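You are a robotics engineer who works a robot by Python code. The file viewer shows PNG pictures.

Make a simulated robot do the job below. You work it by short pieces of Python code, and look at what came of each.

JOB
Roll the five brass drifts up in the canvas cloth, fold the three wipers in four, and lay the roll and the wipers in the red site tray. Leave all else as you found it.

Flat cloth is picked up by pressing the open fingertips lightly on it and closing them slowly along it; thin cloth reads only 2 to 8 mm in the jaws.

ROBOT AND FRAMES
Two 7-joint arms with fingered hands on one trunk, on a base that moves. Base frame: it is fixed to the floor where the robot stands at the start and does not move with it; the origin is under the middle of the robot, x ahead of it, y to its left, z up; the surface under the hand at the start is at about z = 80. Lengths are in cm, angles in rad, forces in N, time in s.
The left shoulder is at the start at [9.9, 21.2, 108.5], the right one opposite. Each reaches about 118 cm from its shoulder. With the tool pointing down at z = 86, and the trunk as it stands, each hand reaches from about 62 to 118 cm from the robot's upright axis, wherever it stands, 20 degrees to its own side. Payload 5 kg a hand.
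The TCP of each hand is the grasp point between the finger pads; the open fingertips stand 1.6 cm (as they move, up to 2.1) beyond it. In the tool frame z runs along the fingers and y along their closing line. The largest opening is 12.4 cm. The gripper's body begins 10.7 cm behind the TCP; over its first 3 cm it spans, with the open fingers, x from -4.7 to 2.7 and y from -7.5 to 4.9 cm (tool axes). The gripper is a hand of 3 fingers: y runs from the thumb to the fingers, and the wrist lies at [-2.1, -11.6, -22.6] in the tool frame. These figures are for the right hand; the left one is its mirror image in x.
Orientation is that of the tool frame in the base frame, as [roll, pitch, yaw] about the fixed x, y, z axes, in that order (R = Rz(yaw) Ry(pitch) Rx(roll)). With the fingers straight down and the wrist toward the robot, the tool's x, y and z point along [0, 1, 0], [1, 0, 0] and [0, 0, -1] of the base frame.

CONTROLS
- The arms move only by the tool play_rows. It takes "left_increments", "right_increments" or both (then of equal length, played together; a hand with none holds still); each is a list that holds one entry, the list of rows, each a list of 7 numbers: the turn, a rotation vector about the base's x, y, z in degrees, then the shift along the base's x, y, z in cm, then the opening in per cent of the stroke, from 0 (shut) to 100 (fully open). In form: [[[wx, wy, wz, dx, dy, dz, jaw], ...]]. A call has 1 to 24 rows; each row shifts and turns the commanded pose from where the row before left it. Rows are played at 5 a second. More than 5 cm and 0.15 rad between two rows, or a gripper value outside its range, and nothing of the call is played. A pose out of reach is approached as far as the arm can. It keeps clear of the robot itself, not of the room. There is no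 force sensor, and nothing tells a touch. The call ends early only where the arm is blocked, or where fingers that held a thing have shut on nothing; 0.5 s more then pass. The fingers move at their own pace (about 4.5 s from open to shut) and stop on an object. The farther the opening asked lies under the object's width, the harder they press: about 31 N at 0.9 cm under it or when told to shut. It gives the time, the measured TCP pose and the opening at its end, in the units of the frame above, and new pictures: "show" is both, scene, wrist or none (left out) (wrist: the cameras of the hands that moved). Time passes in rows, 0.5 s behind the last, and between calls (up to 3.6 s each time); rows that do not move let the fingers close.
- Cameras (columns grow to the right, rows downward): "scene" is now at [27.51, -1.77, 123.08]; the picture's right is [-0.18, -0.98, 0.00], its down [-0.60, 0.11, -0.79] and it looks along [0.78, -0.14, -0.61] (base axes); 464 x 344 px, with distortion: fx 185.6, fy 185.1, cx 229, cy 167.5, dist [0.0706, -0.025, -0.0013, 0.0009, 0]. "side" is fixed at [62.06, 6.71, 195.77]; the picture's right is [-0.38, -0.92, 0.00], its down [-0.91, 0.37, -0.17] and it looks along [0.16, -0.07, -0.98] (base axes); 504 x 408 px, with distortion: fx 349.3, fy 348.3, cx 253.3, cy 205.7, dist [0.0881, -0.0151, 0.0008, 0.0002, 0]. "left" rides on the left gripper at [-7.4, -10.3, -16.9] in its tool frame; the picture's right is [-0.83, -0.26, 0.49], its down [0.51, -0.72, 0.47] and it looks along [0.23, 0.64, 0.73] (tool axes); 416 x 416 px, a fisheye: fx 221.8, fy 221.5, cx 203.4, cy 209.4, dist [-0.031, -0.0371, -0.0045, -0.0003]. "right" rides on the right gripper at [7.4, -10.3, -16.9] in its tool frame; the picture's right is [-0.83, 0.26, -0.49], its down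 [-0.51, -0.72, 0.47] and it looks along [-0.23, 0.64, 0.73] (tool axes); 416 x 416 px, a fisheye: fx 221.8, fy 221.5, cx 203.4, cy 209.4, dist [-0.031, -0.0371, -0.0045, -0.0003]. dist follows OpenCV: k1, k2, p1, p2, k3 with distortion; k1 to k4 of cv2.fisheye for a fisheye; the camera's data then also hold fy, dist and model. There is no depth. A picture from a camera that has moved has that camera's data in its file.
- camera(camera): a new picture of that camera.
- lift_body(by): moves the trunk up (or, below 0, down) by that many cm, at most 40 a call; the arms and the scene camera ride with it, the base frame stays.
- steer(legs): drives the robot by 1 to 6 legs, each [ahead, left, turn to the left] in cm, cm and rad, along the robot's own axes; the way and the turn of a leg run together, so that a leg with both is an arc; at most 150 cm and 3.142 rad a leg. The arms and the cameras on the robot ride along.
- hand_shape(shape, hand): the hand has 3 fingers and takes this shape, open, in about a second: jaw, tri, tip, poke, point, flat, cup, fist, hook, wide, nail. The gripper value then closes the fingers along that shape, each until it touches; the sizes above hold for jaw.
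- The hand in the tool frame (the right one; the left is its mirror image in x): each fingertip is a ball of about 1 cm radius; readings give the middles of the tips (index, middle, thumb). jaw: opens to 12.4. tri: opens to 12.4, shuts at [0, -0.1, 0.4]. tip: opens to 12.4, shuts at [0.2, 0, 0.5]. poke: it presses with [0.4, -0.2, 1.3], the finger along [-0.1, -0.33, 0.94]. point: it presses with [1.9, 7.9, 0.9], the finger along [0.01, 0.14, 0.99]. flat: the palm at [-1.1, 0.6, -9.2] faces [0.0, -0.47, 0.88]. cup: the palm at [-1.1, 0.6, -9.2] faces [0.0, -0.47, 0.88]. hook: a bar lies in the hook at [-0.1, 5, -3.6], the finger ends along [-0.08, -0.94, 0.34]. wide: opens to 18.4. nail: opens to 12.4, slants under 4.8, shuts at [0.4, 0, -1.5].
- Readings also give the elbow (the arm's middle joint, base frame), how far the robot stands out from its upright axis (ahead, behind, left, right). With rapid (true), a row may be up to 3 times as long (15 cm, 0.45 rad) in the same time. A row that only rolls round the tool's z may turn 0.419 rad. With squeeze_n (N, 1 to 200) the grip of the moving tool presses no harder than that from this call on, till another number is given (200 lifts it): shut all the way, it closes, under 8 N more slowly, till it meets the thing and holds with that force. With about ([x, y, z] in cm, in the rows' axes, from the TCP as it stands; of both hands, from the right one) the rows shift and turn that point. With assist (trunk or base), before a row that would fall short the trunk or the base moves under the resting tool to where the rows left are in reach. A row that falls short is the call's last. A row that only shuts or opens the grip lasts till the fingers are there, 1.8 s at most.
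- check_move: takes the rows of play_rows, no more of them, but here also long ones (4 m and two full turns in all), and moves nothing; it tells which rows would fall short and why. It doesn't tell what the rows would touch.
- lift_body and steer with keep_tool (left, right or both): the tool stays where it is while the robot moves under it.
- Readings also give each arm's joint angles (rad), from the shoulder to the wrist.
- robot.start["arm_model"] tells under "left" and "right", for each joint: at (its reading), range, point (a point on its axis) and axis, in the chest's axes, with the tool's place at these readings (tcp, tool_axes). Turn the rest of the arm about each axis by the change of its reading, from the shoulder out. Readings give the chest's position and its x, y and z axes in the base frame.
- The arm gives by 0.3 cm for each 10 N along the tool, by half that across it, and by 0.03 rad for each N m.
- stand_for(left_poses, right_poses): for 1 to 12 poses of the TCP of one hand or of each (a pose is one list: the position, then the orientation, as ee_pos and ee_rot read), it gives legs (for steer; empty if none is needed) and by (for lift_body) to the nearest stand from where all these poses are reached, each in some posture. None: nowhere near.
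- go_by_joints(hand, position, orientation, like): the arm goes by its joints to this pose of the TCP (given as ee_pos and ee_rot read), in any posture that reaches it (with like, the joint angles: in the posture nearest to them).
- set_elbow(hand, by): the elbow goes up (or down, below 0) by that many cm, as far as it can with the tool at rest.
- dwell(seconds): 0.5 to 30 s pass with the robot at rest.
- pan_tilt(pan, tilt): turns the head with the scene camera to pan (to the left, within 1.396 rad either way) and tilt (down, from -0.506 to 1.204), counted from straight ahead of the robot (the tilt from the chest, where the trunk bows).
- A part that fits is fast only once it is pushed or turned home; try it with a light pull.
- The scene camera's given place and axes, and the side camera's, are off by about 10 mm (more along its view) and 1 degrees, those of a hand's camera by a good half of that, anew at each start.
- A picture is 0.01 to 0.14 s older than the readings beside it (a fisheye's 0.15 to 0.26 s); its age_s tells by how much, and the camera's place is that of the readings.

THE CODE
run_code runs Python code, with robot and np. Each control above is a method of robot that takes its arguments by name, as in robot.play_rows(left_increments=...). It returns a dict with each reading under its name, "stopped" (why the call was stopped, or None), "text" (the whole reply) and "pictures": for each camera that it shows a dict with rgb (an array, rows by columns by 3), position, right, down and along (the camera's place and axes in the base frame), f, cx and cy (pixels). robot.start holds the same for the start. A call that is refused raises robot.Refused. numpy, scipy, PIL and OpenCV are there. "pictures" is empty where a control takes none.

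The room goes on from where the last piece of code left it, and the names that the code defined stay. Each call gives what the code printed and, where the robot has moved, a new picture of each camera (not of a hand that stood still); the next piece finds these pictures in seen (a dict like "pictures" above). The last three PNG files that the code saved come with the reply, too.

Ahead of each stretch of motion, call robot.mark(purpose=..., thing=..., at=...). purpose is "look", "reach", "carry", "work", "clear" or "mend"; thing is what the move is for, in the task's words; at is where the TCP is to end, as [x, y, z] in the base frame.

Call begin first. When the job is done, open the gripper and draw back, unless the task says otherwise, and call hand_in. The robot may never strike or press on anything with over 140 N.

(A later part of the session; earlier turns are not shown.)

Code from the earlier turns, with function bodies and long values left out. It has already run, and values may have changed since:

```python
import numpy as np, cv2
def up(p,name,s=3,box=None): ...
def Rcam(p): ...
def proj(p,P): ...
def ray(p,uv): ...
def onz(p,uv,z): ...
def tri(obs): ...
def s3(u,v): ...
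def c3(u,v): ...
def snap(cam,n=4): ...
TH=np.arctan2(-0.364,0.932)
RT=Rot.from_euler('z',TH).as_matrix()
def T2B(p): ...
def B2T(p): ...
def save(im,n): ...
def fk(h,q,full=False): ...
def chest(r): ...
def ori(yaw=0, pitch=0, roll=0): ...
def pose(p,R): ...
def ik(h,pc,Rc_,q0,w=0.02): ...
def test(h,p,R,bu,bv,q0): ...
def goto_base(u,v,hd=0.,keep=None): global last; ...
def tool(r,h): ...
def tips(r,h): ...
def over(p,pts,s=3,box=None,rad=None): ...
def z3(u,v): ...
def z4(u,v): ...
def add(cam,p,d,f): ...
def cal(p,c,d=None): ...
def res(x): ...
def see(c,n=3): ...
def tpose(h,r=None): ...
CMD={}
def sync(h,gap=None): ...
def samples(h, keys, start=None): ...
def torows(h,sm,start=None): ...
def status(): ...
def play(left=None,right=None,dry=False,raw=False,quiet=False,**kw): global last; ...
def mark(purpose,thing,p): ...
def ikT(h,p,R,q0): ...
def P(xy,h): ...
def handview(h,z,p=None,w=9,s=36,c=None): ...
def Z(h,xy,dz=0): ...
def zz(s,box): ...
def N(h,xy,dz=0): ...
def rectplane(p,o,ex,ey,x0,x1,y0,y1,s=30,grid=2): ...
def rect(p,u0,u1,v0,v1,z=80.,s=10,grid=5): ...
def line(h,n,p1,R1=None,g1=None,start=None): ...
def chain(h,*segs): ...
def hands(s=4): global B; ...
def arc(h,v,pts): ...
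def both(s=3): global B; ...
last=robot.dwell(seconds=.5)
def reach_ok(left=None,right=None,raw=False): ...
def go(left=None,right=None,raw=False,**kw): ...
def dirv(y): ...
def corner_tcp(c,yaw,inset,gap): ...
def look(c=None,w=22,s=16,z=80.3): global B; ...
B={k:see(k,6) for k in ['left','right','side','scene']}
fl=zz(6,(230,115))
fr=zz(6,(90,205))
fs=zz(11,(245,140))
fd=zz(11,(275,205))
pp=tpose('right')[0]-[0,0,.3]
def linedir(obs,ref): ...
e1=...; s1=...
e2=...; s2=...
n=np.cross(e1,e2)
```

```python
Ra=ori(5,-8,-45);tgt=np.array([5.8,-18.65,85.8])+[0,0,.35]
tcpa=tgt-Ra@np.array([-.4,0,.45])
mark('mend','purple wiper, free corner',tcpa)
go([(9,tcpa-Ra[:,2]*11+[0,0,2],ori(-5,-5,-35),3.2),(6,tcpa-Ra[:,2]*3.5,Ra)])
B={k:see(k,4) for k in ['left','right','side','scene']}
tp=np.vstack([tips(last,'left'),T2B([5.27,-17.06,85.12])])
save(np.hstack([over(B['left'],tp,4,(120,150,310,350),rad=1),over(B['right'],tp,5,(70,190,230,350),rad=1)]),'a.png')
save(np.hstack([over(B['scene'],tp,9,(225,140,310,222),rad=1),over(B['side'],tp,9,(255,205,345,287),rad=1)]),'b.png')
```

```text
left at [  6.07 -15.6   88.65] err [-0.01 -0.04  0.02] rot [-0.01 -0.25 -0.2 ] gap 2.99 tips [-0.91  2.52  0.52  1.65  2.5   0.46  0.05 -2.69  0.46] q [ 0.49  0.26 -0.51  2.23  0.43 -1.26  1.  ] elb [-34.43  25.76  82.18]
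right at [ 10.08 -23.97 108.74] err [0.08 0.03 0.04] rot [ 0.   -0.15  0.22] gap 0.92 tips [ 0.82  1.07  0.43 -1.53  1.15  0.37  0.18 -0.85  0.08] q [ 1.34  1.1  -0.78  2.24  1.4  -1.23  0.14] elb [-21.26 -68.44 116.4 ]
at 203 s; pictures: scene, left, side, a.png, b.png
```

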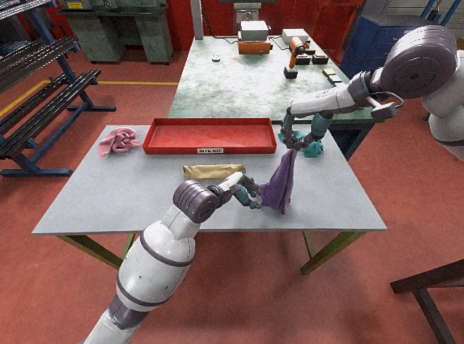

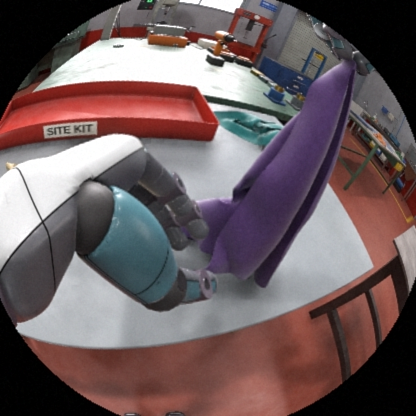

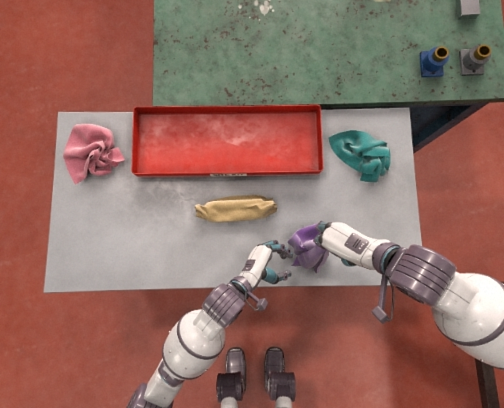

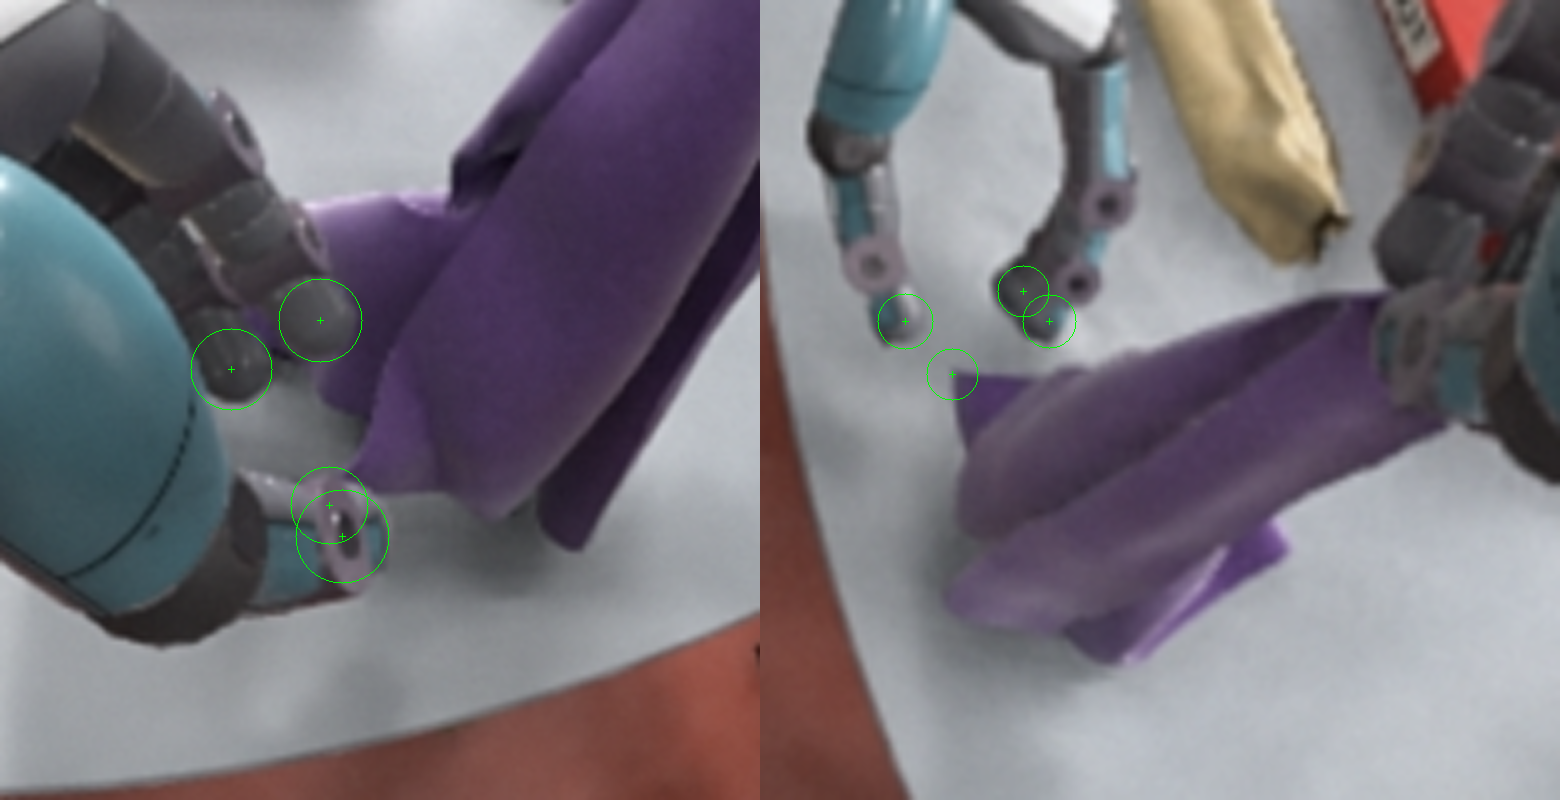

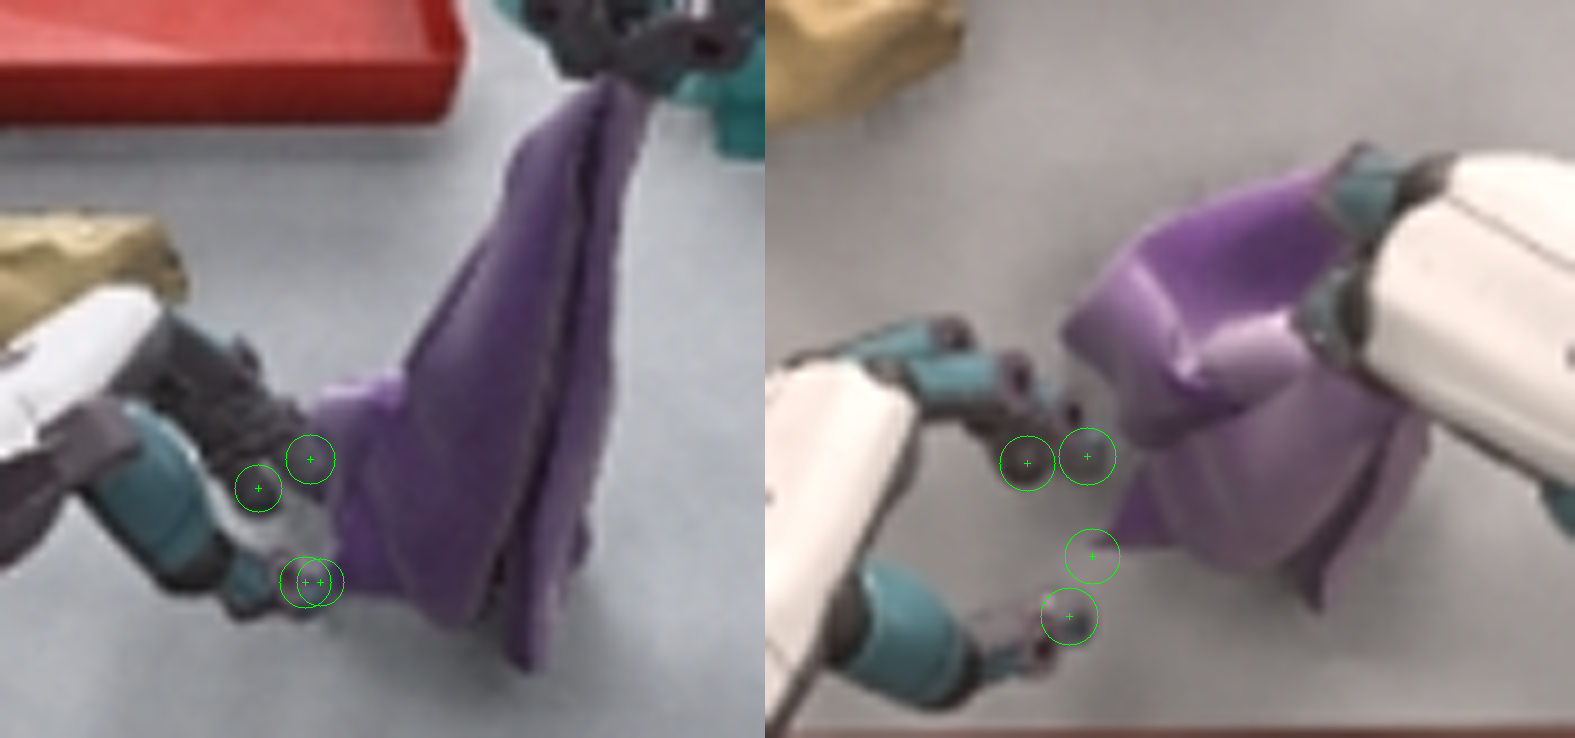

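```python
go([(5,tcpa+[0,-.1,0])],quiet=True)
play(chain('left',(7,None,None,0),(3,None)),raw=True,squeeze_n=18)
B={k:see(k,4) for k in ['left','right','side','scene']}
save(np.hstack([over(B['left'],[],4,(120,150,310,350)),over(B['right'],[],5,(70,190,230,350))]),'a.png')
```

```text
left at [  5.84 -18.13  86.21] err [0.03 0.02 0.03] rot [-0.01 -0.33 -0.12] gap 0.79 tips [-0.9   1.15  0.41  1.53  0.87  0.16 -0.15 -0.56  0.12] q [ 0.47  0.22 -0.55  2.18  0.37 -1.21  1.  ] elb [-35.35  23.98  81.7 ]
right at [ 10.09 -23.98 108.72] err [0.09 0.02 0.02] rot [ 0.07 -0.06  0.22] gap 0.92 tips [ 0.82  1.07  0.43 -1.53  1.15  0.37  0.18 -0.85  0.08] q [ 1.34  1.1  -0.78  2.24  1.4  -1.23  0.14] elb [-21.26 -68.44 116.4 ]
at 208 s; pictures: scene, left, side, a.png
```

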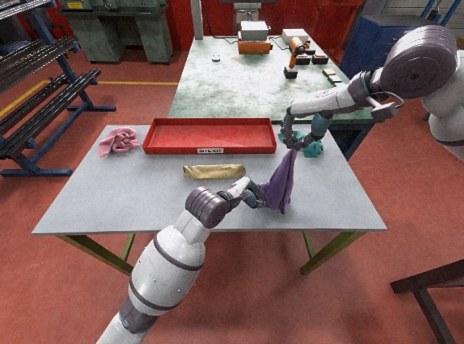

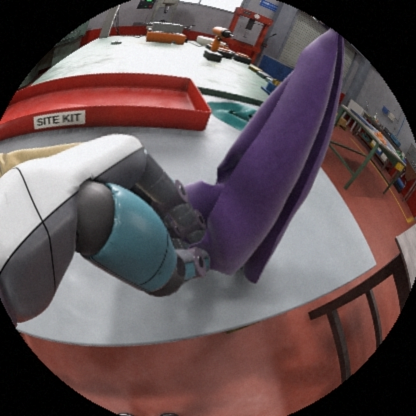

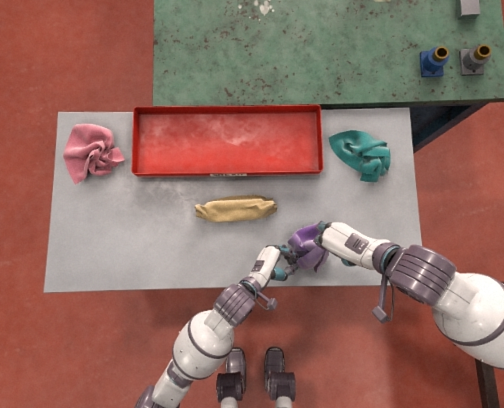

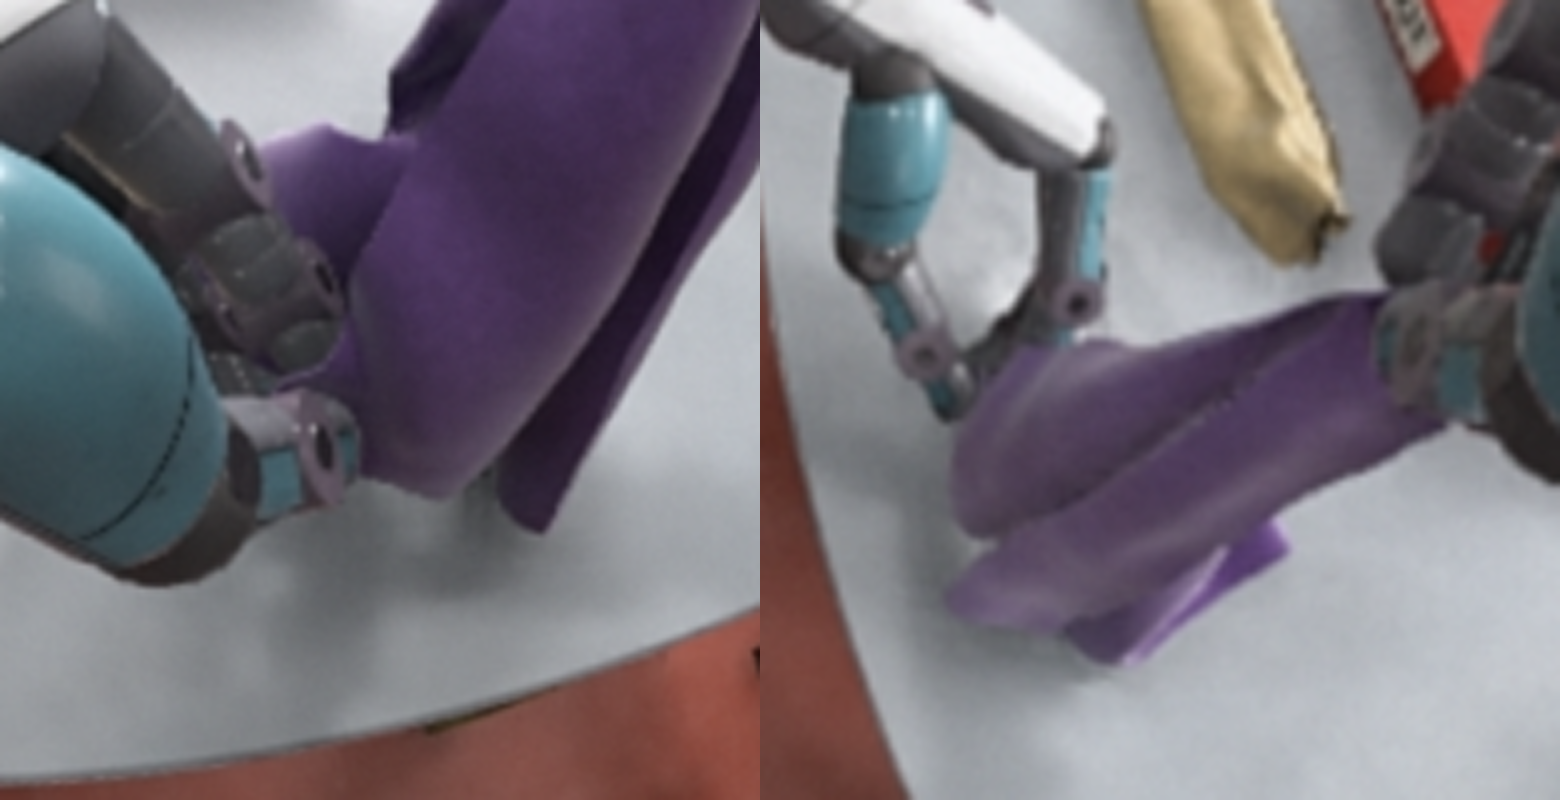

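```python
mark('work','purple wiper: spread it',[10,-2.5,109])
go([(6,[6.5,-11,91.8]),(5,[8,-4.8,100]),(6,[10,-2.5,109.3],ori(-5,0,-35))])
look(w=22,s=16)
```

```text
left at [  9.99  -2.5  109.31] err [-0.01  0.    0.01] rot [0.22 0.01 0.14] gap 0.77 tips [-0.9   1.15  0.41  1.53  0.87  0.16 -0.15 -0.56  0.12] q [ 0.91  0.44 -0.31  2.36  0.82 -1.67  1.02] elb [-17.46  34.83  91.99]
right at [ 10.09 -23.98 108.72] err [0.09 0.02 0.02] rot [ 0.07 -0.06  0.22] gap 0.92 tips [ 0.82  1.07  0.43 -1.53  1.15  0.37  0.18 -0.85  0.08] q [ 1.34  1.1  -0.78  2.24  1.4  -1.23  0.14] elb [-21.26 -68.44 116.4 ]
at 214 s; pictures: scene, left, side, a.png, b.png
```

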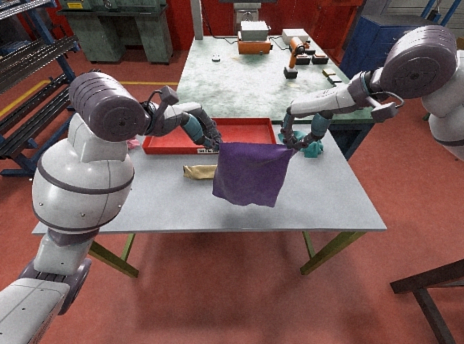

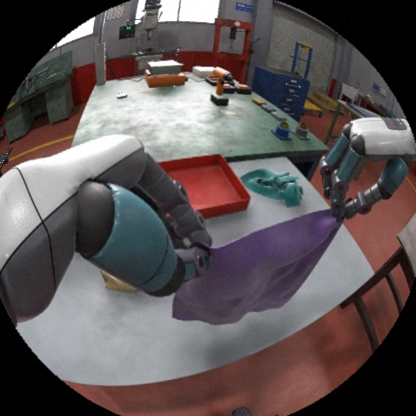

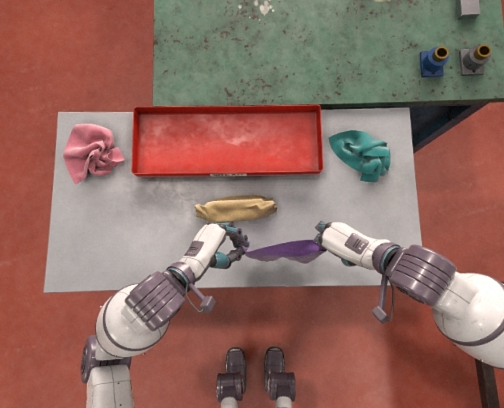

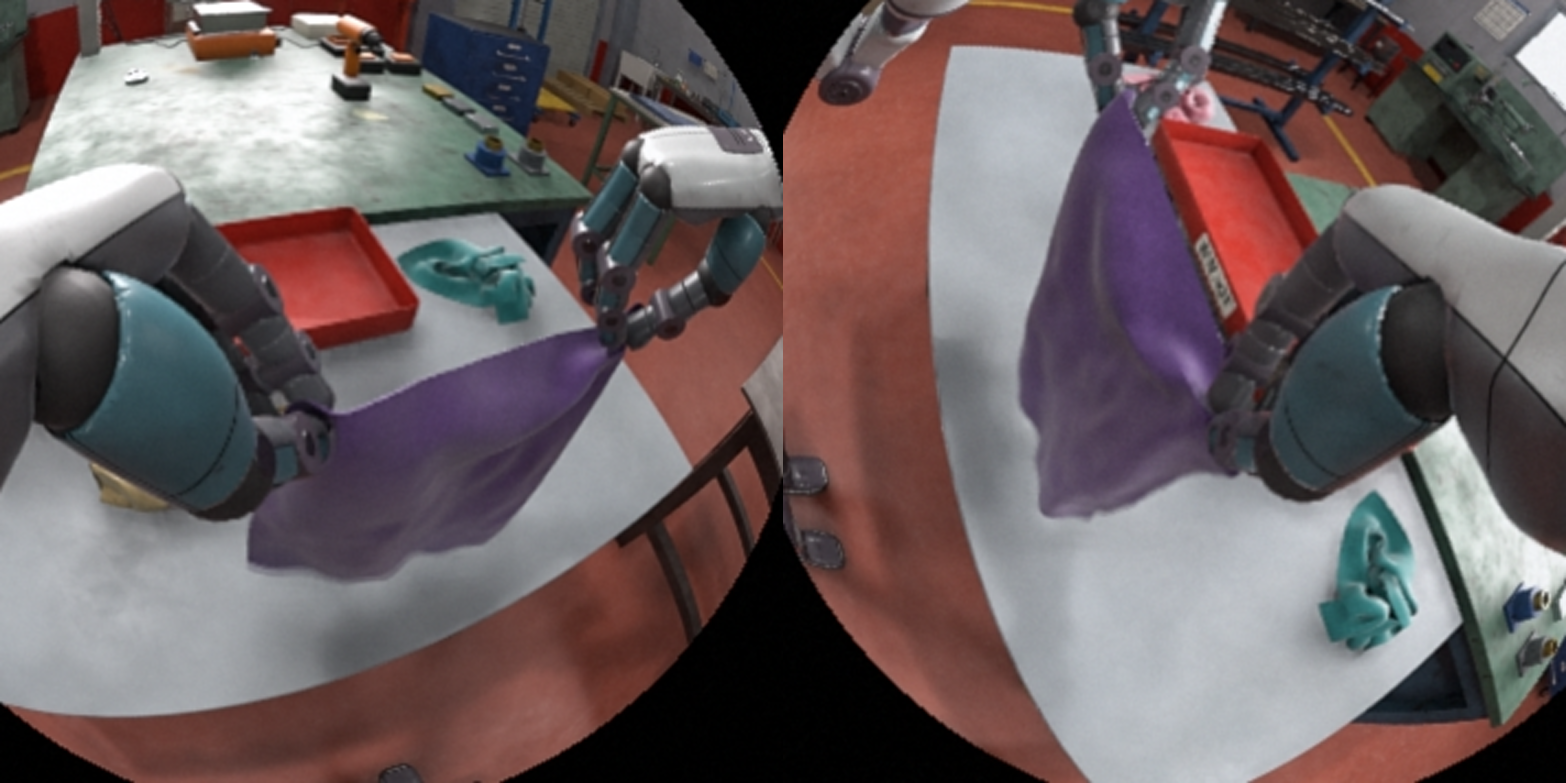

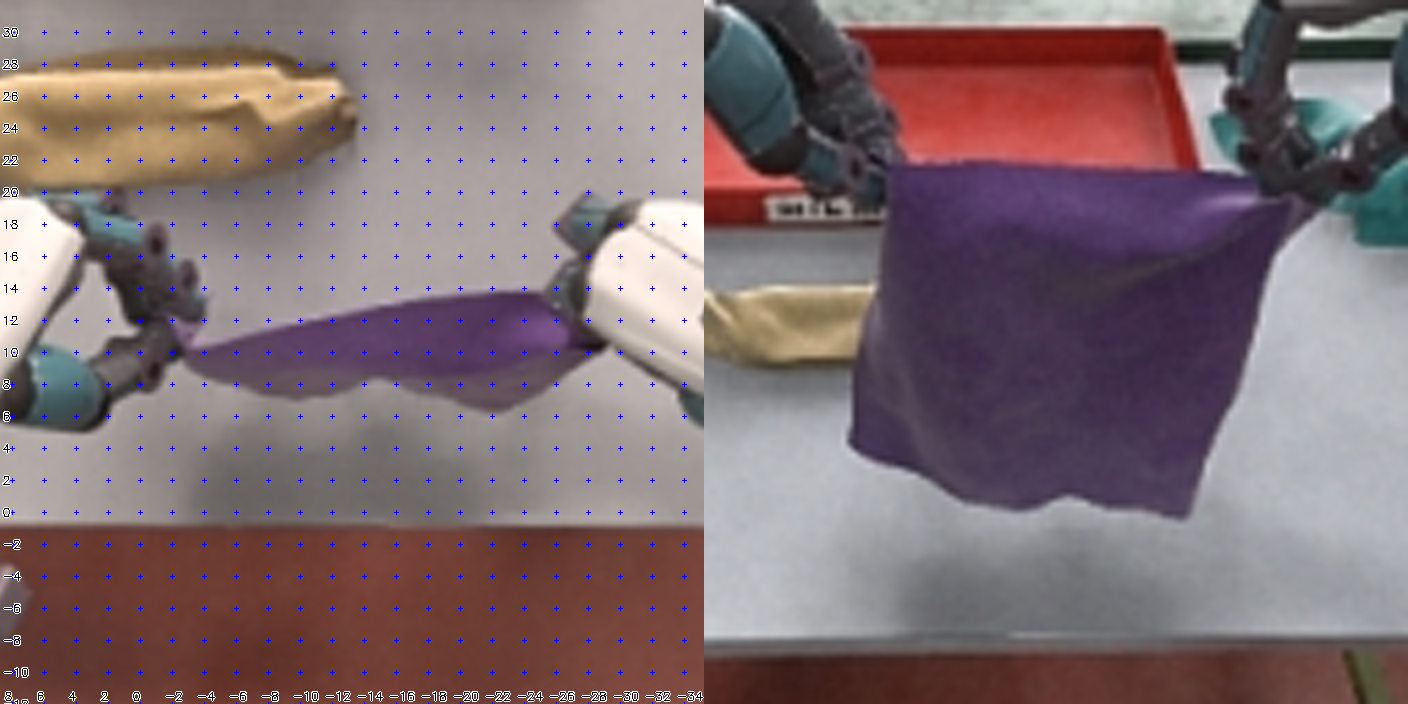

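```python
c=(CMD['left'][0]+CMD['right'][0])/2
q=proj(B['scene'],T2B([c[0],c[1],(c[2]+80)/2]))[0].round().astype(int);x=q[0]-64;y=q[1]-64
fs=zz(5.5,(x-128,y));fl=zz(783/356,(60,60));fr=zz(783/356,(-356,60))
for n,o in dict(BL=[('left',fl(249,568)),('scene',fs(849,441))],BR=[('left',fl(490,543)),('right',fr(1043,514)),('scene',fs(1188,519))]).items():
    X,e=tri([(B[k],uv) for k,uv in o]);print(n,B2T(X),e)
save(rectplane(B['scene'],[9.5,0,80],[0,-1,0],[0,0,1],-6,32,-2,34,s=22,grid=2),'a.png')
```

```text
BL [11.58  0.21 83.16] [0.02 0.02]
BR [  6.08 -22.43  81.94] [0.09 0.23 0.16]
at 214 s; pictures: a.png
```

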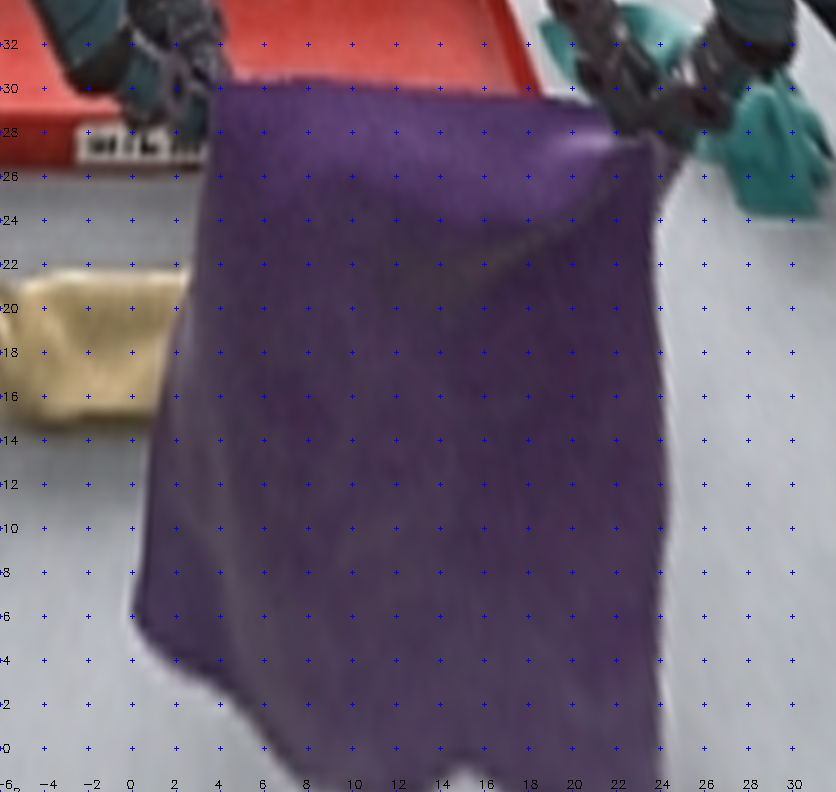

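```python
mark('carry','purple wiper, to the free part of the table',[-4.5,-39,109])
r=goto_base(-62.5,-21);print(r['stopped'],r['time'])
sync('left');sync('right');status()
x,y,h=r['robot x, y, heading'];print(B2T([x,y,0]),h-TH)
look()
```

```text
None 216.2
left at [ -4.3  -17.43 109.35] err [0. 0. 0.] rot [0. 0. 0.] gap 0.77 tips [-0.9   1.15  0.41  1.53  0.87  0.16 -0.15 -0.56  0.12] q [ 0.91  0.44 -0.31  2.36  0.82 -1.67  1.02] elb [-32.17  19.63  92.01]
right at [ -4.02 -38.89 108.76] err [0. 0. 0.] rot [0. 0. 0.] gap 0.92 tips [ 0.82  1.07  0.43 -1.53  1.15  0.37  0.18 -0.85  0.08] q [ 1.34  1.1  -0.78  2.24  1.4  -1.23  0.14] elb [-34.84 -83.73 116.41]
[-62.19 -21.34   0.  ] 0.005340263166026815
at 220 s; pictures: scene, right, left, side, a.png, b.png
```

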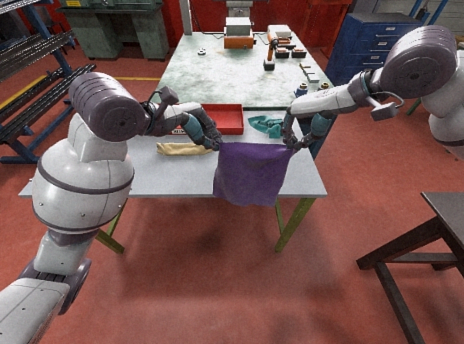

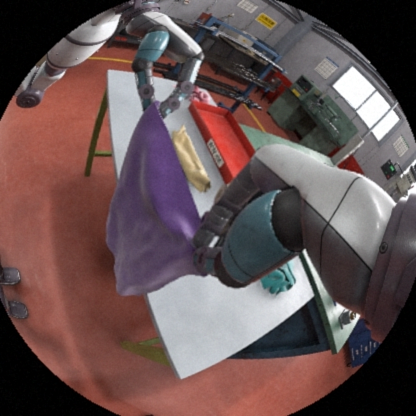

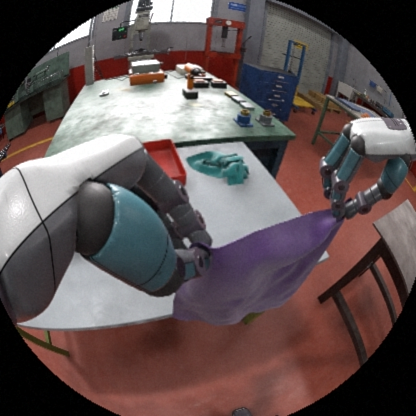

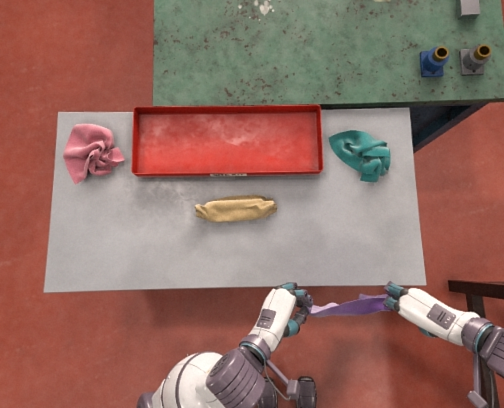

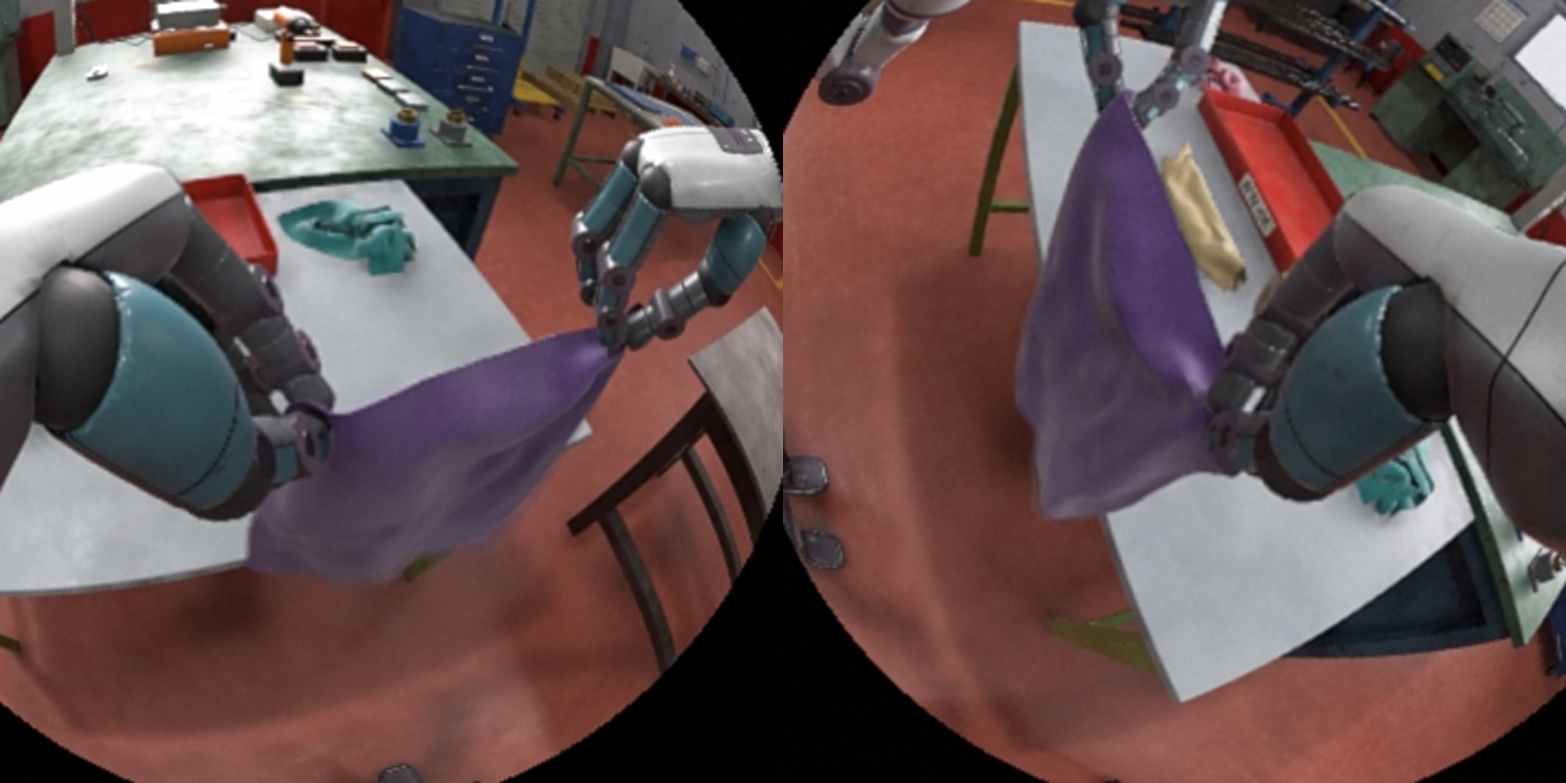

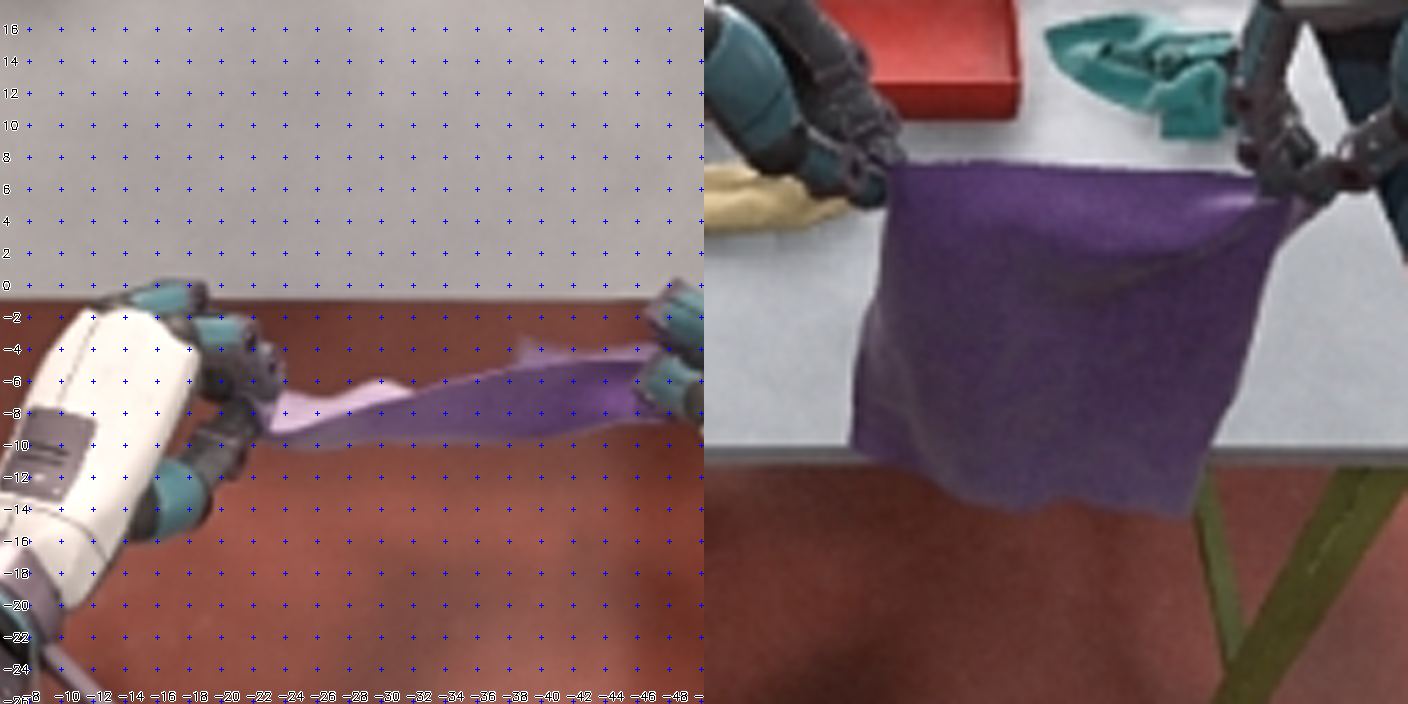

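```python
mark('work','purple wiper: lay it out',[23.5,-39.3,89.6])
go([(7,[-4.6,-17.3,93],ori(-10,-5,-30)),(4,[1,-17.3,90]),(12,[23.5,-17.3,89.8],ori(-10,-10,-25))],[(7,[-4.6,-39.2,92.6],ori(60,2)),(4,[1,-39.2,89.6]),(12,[23,-39.2,89.4])])
look(c=[14,-28,82],w=22)
```

```text
left at [ 23.56 -17.24  89.68] err [ 0.06  0.06 -0.12] rot [-0.01  0.16 -0.07] gap 0.77 tips [-0.9   1.15  0.41  1.53  0.87  0.16 -0.15 -0.56  0.12] q [ 1.2   0.28 -0.52  1.33  0.85 -1.35  0.38] elb [-21.07  11.85  98.2 ]
right at [ 23.09 -39.15  89.4 ] err [0.09 0.05 0.  ] rot [-0.02  0.01  0.02] gap 0.92 tips [ 0.82  1.07  0.43 -1.53  1.15  0.37  0.18 -0.85  0.08] q [ 1.38  0.65 -0.92  1.32  1.44 -1.11 -0.63] elb [-21.62 -68.89 108.22]
at 225 s; pictures: scene, right, left, side, a.png, b.png
```

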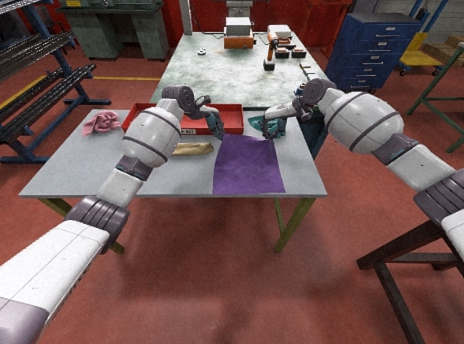

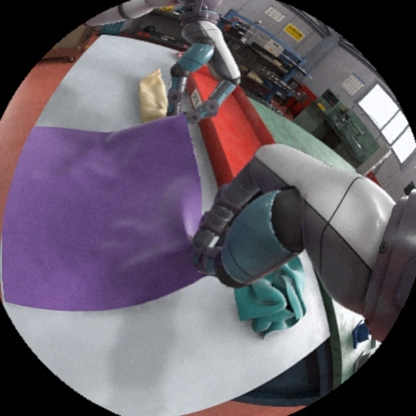

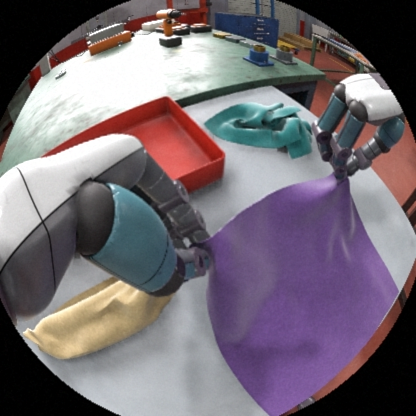

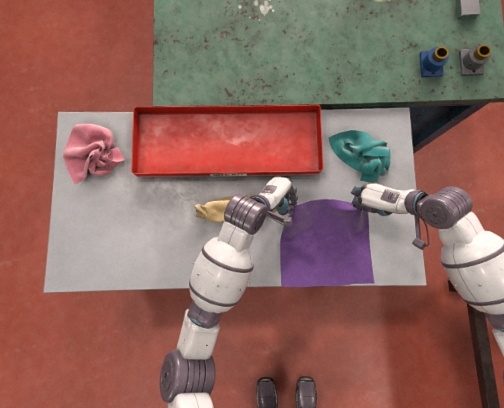

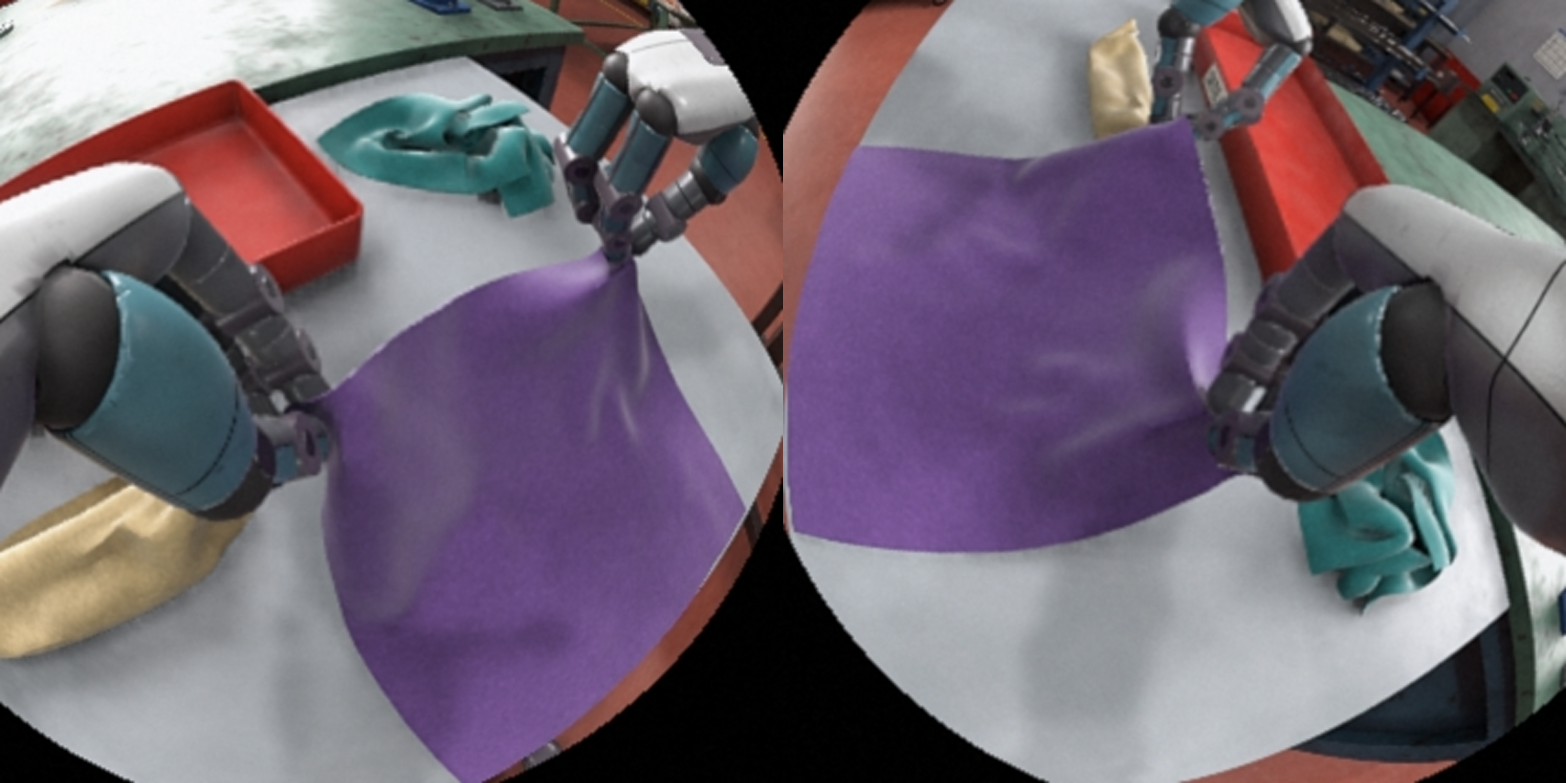

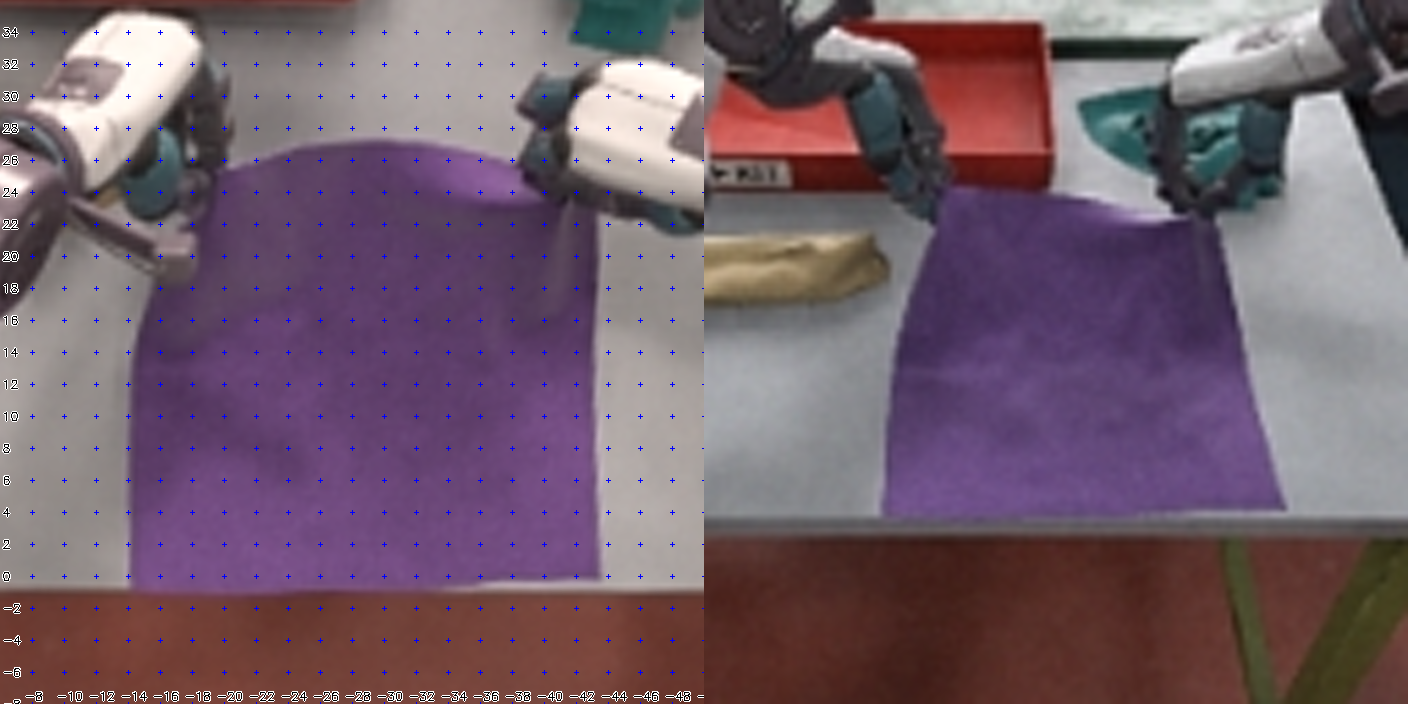

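```python
mark('work','purple wiper: first fold',[6,-39.9,83.5])
kl=[(5,[28.2,-16.0,89.8],ori(-10,-5,-25)),(5,[22,-15.8,92.3],ori(-10,5,-25)),(5,[14,-15.8,91.3],ori(-10,15,-22)),(4,[8.3,-15.8,87.8],ori(-10,25,-20)),(4,[5.6,-15.8,84.6],ori(-10,28,-20))]
kr=[(5,[27,-39.6,89.4],ori(65,2)),(5,[22,-39.7,91.6],ori(72,2)),(5,[14.6,-39.7,90.6],ori(80,2)),(4,[9.3,-39.7,87.3],ori(86,2)),(4,[6.8,-39.7,84.3],ori(90,2))]
go(kl,kr)
look(c=[12,-28,82],w=22)
```

```text
left at [  5.66 -15.72  84.61] err [0.06 0.08 0.01] rot [ 0.26 -0.2  -0.05] gap 0.18 tips [-0.89  1.07  0.46  1.51  0.74  0.17 -0.13 -0.64  0.22] q [ 0.48  0.39 -0.43  2.08  0.1  -0.83  0.7 ] elb [-49.65  16.91  84.08]
right at [  6.83 -39.65  84.3 ] err [0.03 0.05 0.  ] rot [-0.08 -0.11 -0.19] gap 0.92 tips [ 0.82  1.07  0.43 -1.53  1.15  0.37  0.07 -0.72  0.09] q [ 1.2   0.81 -0.92  1.6   1.64 -1.24 -1.03] elb [-29.08 -74.81 105.69]
at 230 s; pictures: scene, right, left, side, a.png, b.png
```

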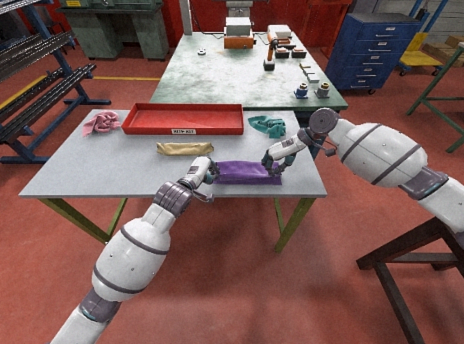

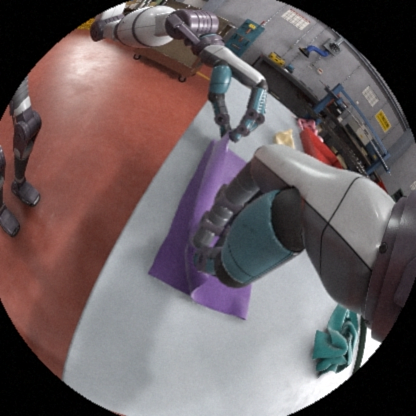

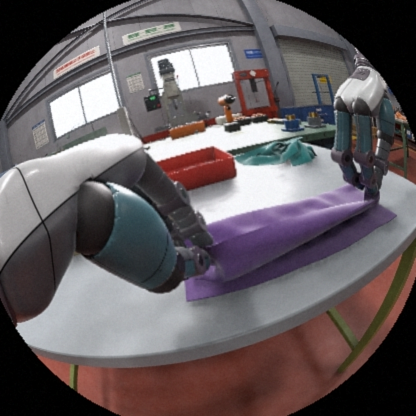

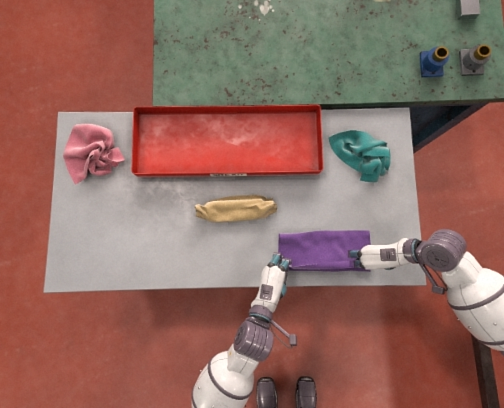

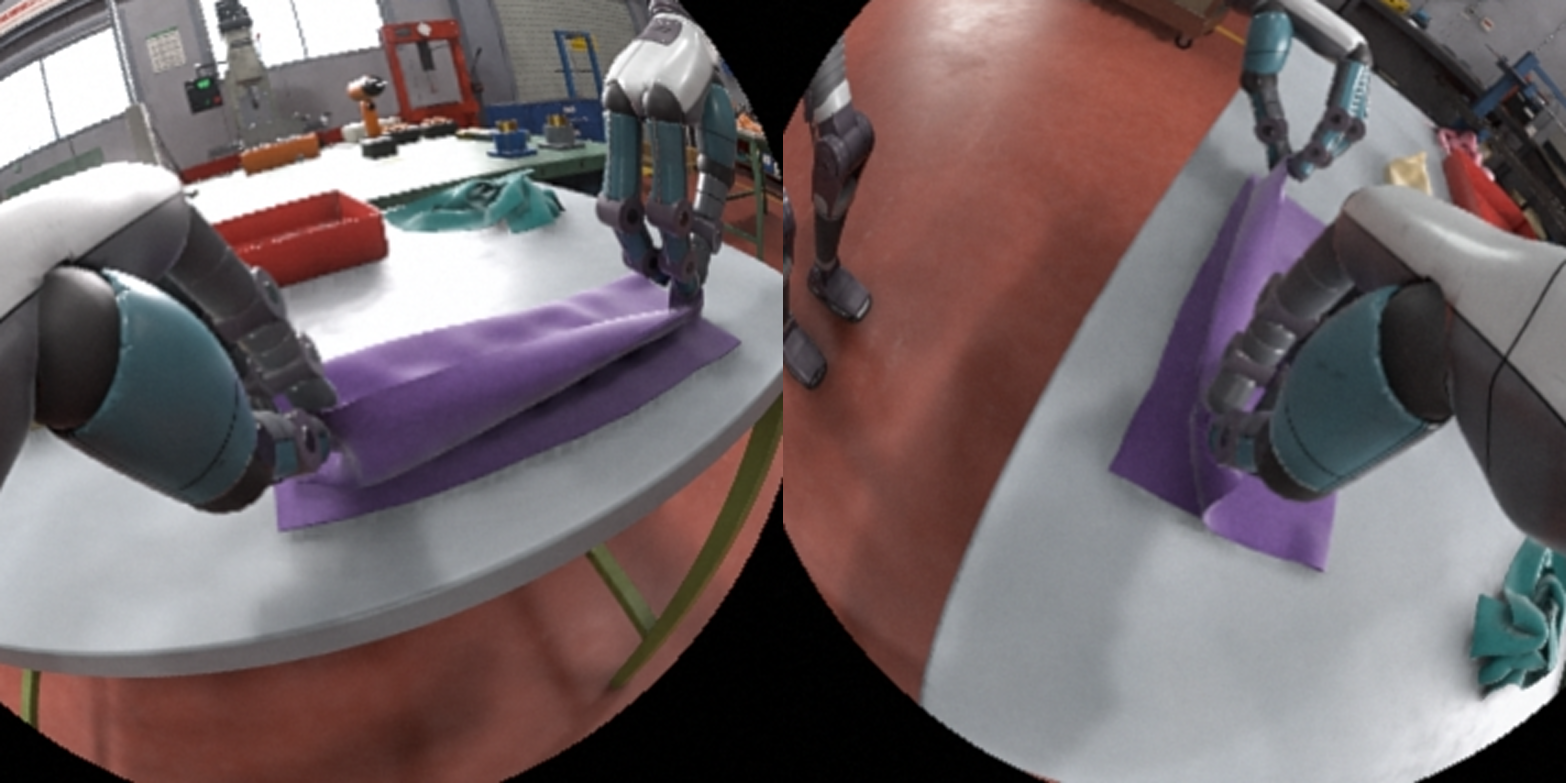

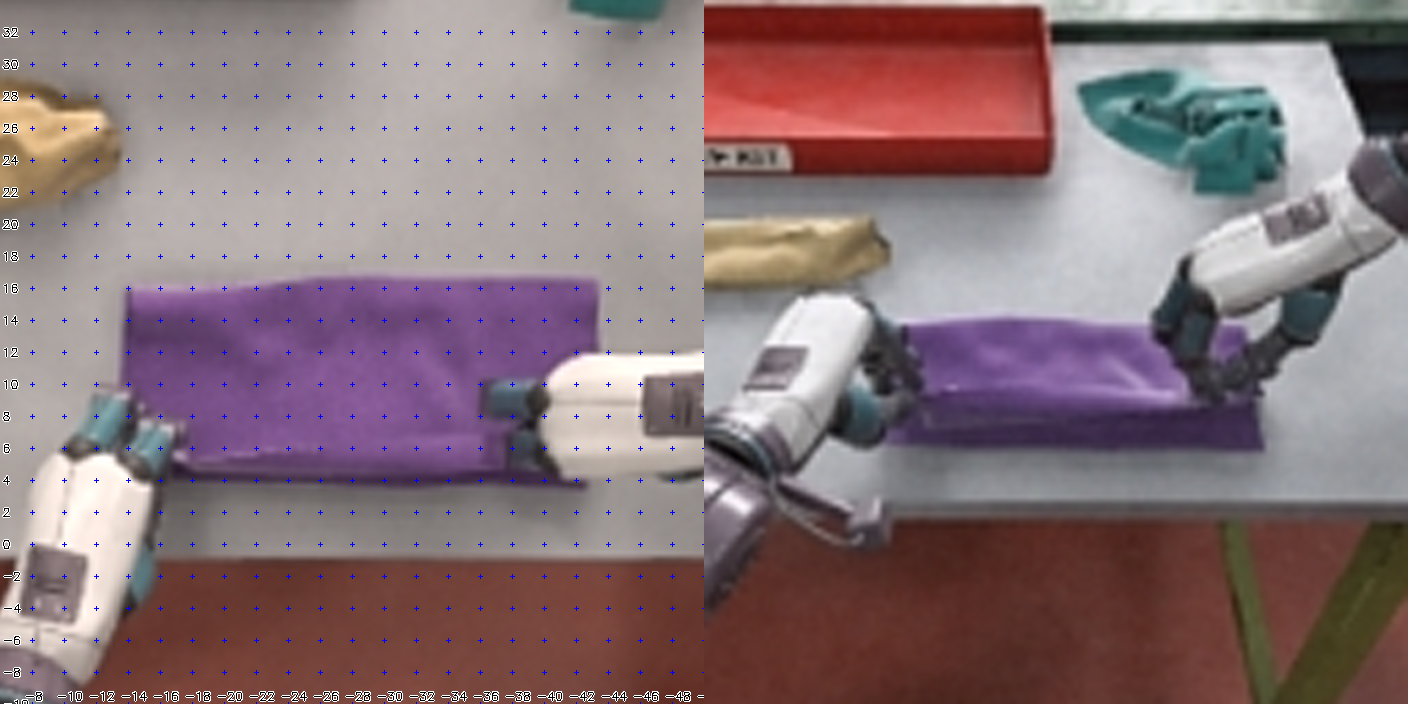

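```python
mark('mend','purple wiper: lay the top half back',[28.5,-39.7,84.6])
kl=[(4,[11,-15.9,90.5],ori(-10,20,-22)),(4,[20,-15.9,92],ori(-10,5,-25)),(4,[27,-15.9,88.5],ori(-10,-10,-25)),(3,[29.5,-15.9,85],ori(-10,-15,-25))]
kr=[(4,[11.5,-39.7,89.8],ori(86,2)),(4,[20,-39.7,91.2],ori(80,2)),(4,[26.3,-39.7,88],ori(75,2)),(3,[28.5,-39.7,84.6],ori(72,2))]
go(kl,kr)
look(c=[16,-28,82],w=22)
```

```text
left at [ 29.56 -15.86  85.11] err [0.06 0.04 0.11] rot [-0.05 -0.37 -0.11] gap 0.18 tips [-0.89  1.07  0.46  1.51  0.74  0.17 -0.13 -0.58  0.21] q [ 1.33  0.2  -0.53  0.92  0.92 -1.28  0.16] elb [-16.54   7.7  102.91]
right at [ 28.48 -39.75  84.64] err [-0.02 -0.05  0.04] rot [ 0.06 -0.14  0.05] gap 0.92 tips [ 0.82  1.07  0.43 -1.53  1.15  0.37  0.1  -0.85  0.05] q [ 1.45  0.47 -0.91  0.89  1.56 -1.21 -1.09] elb [-16.57 -61.22 108.69]
at 234 s; pictures: scene, right, left, side, a.png, b.png
```

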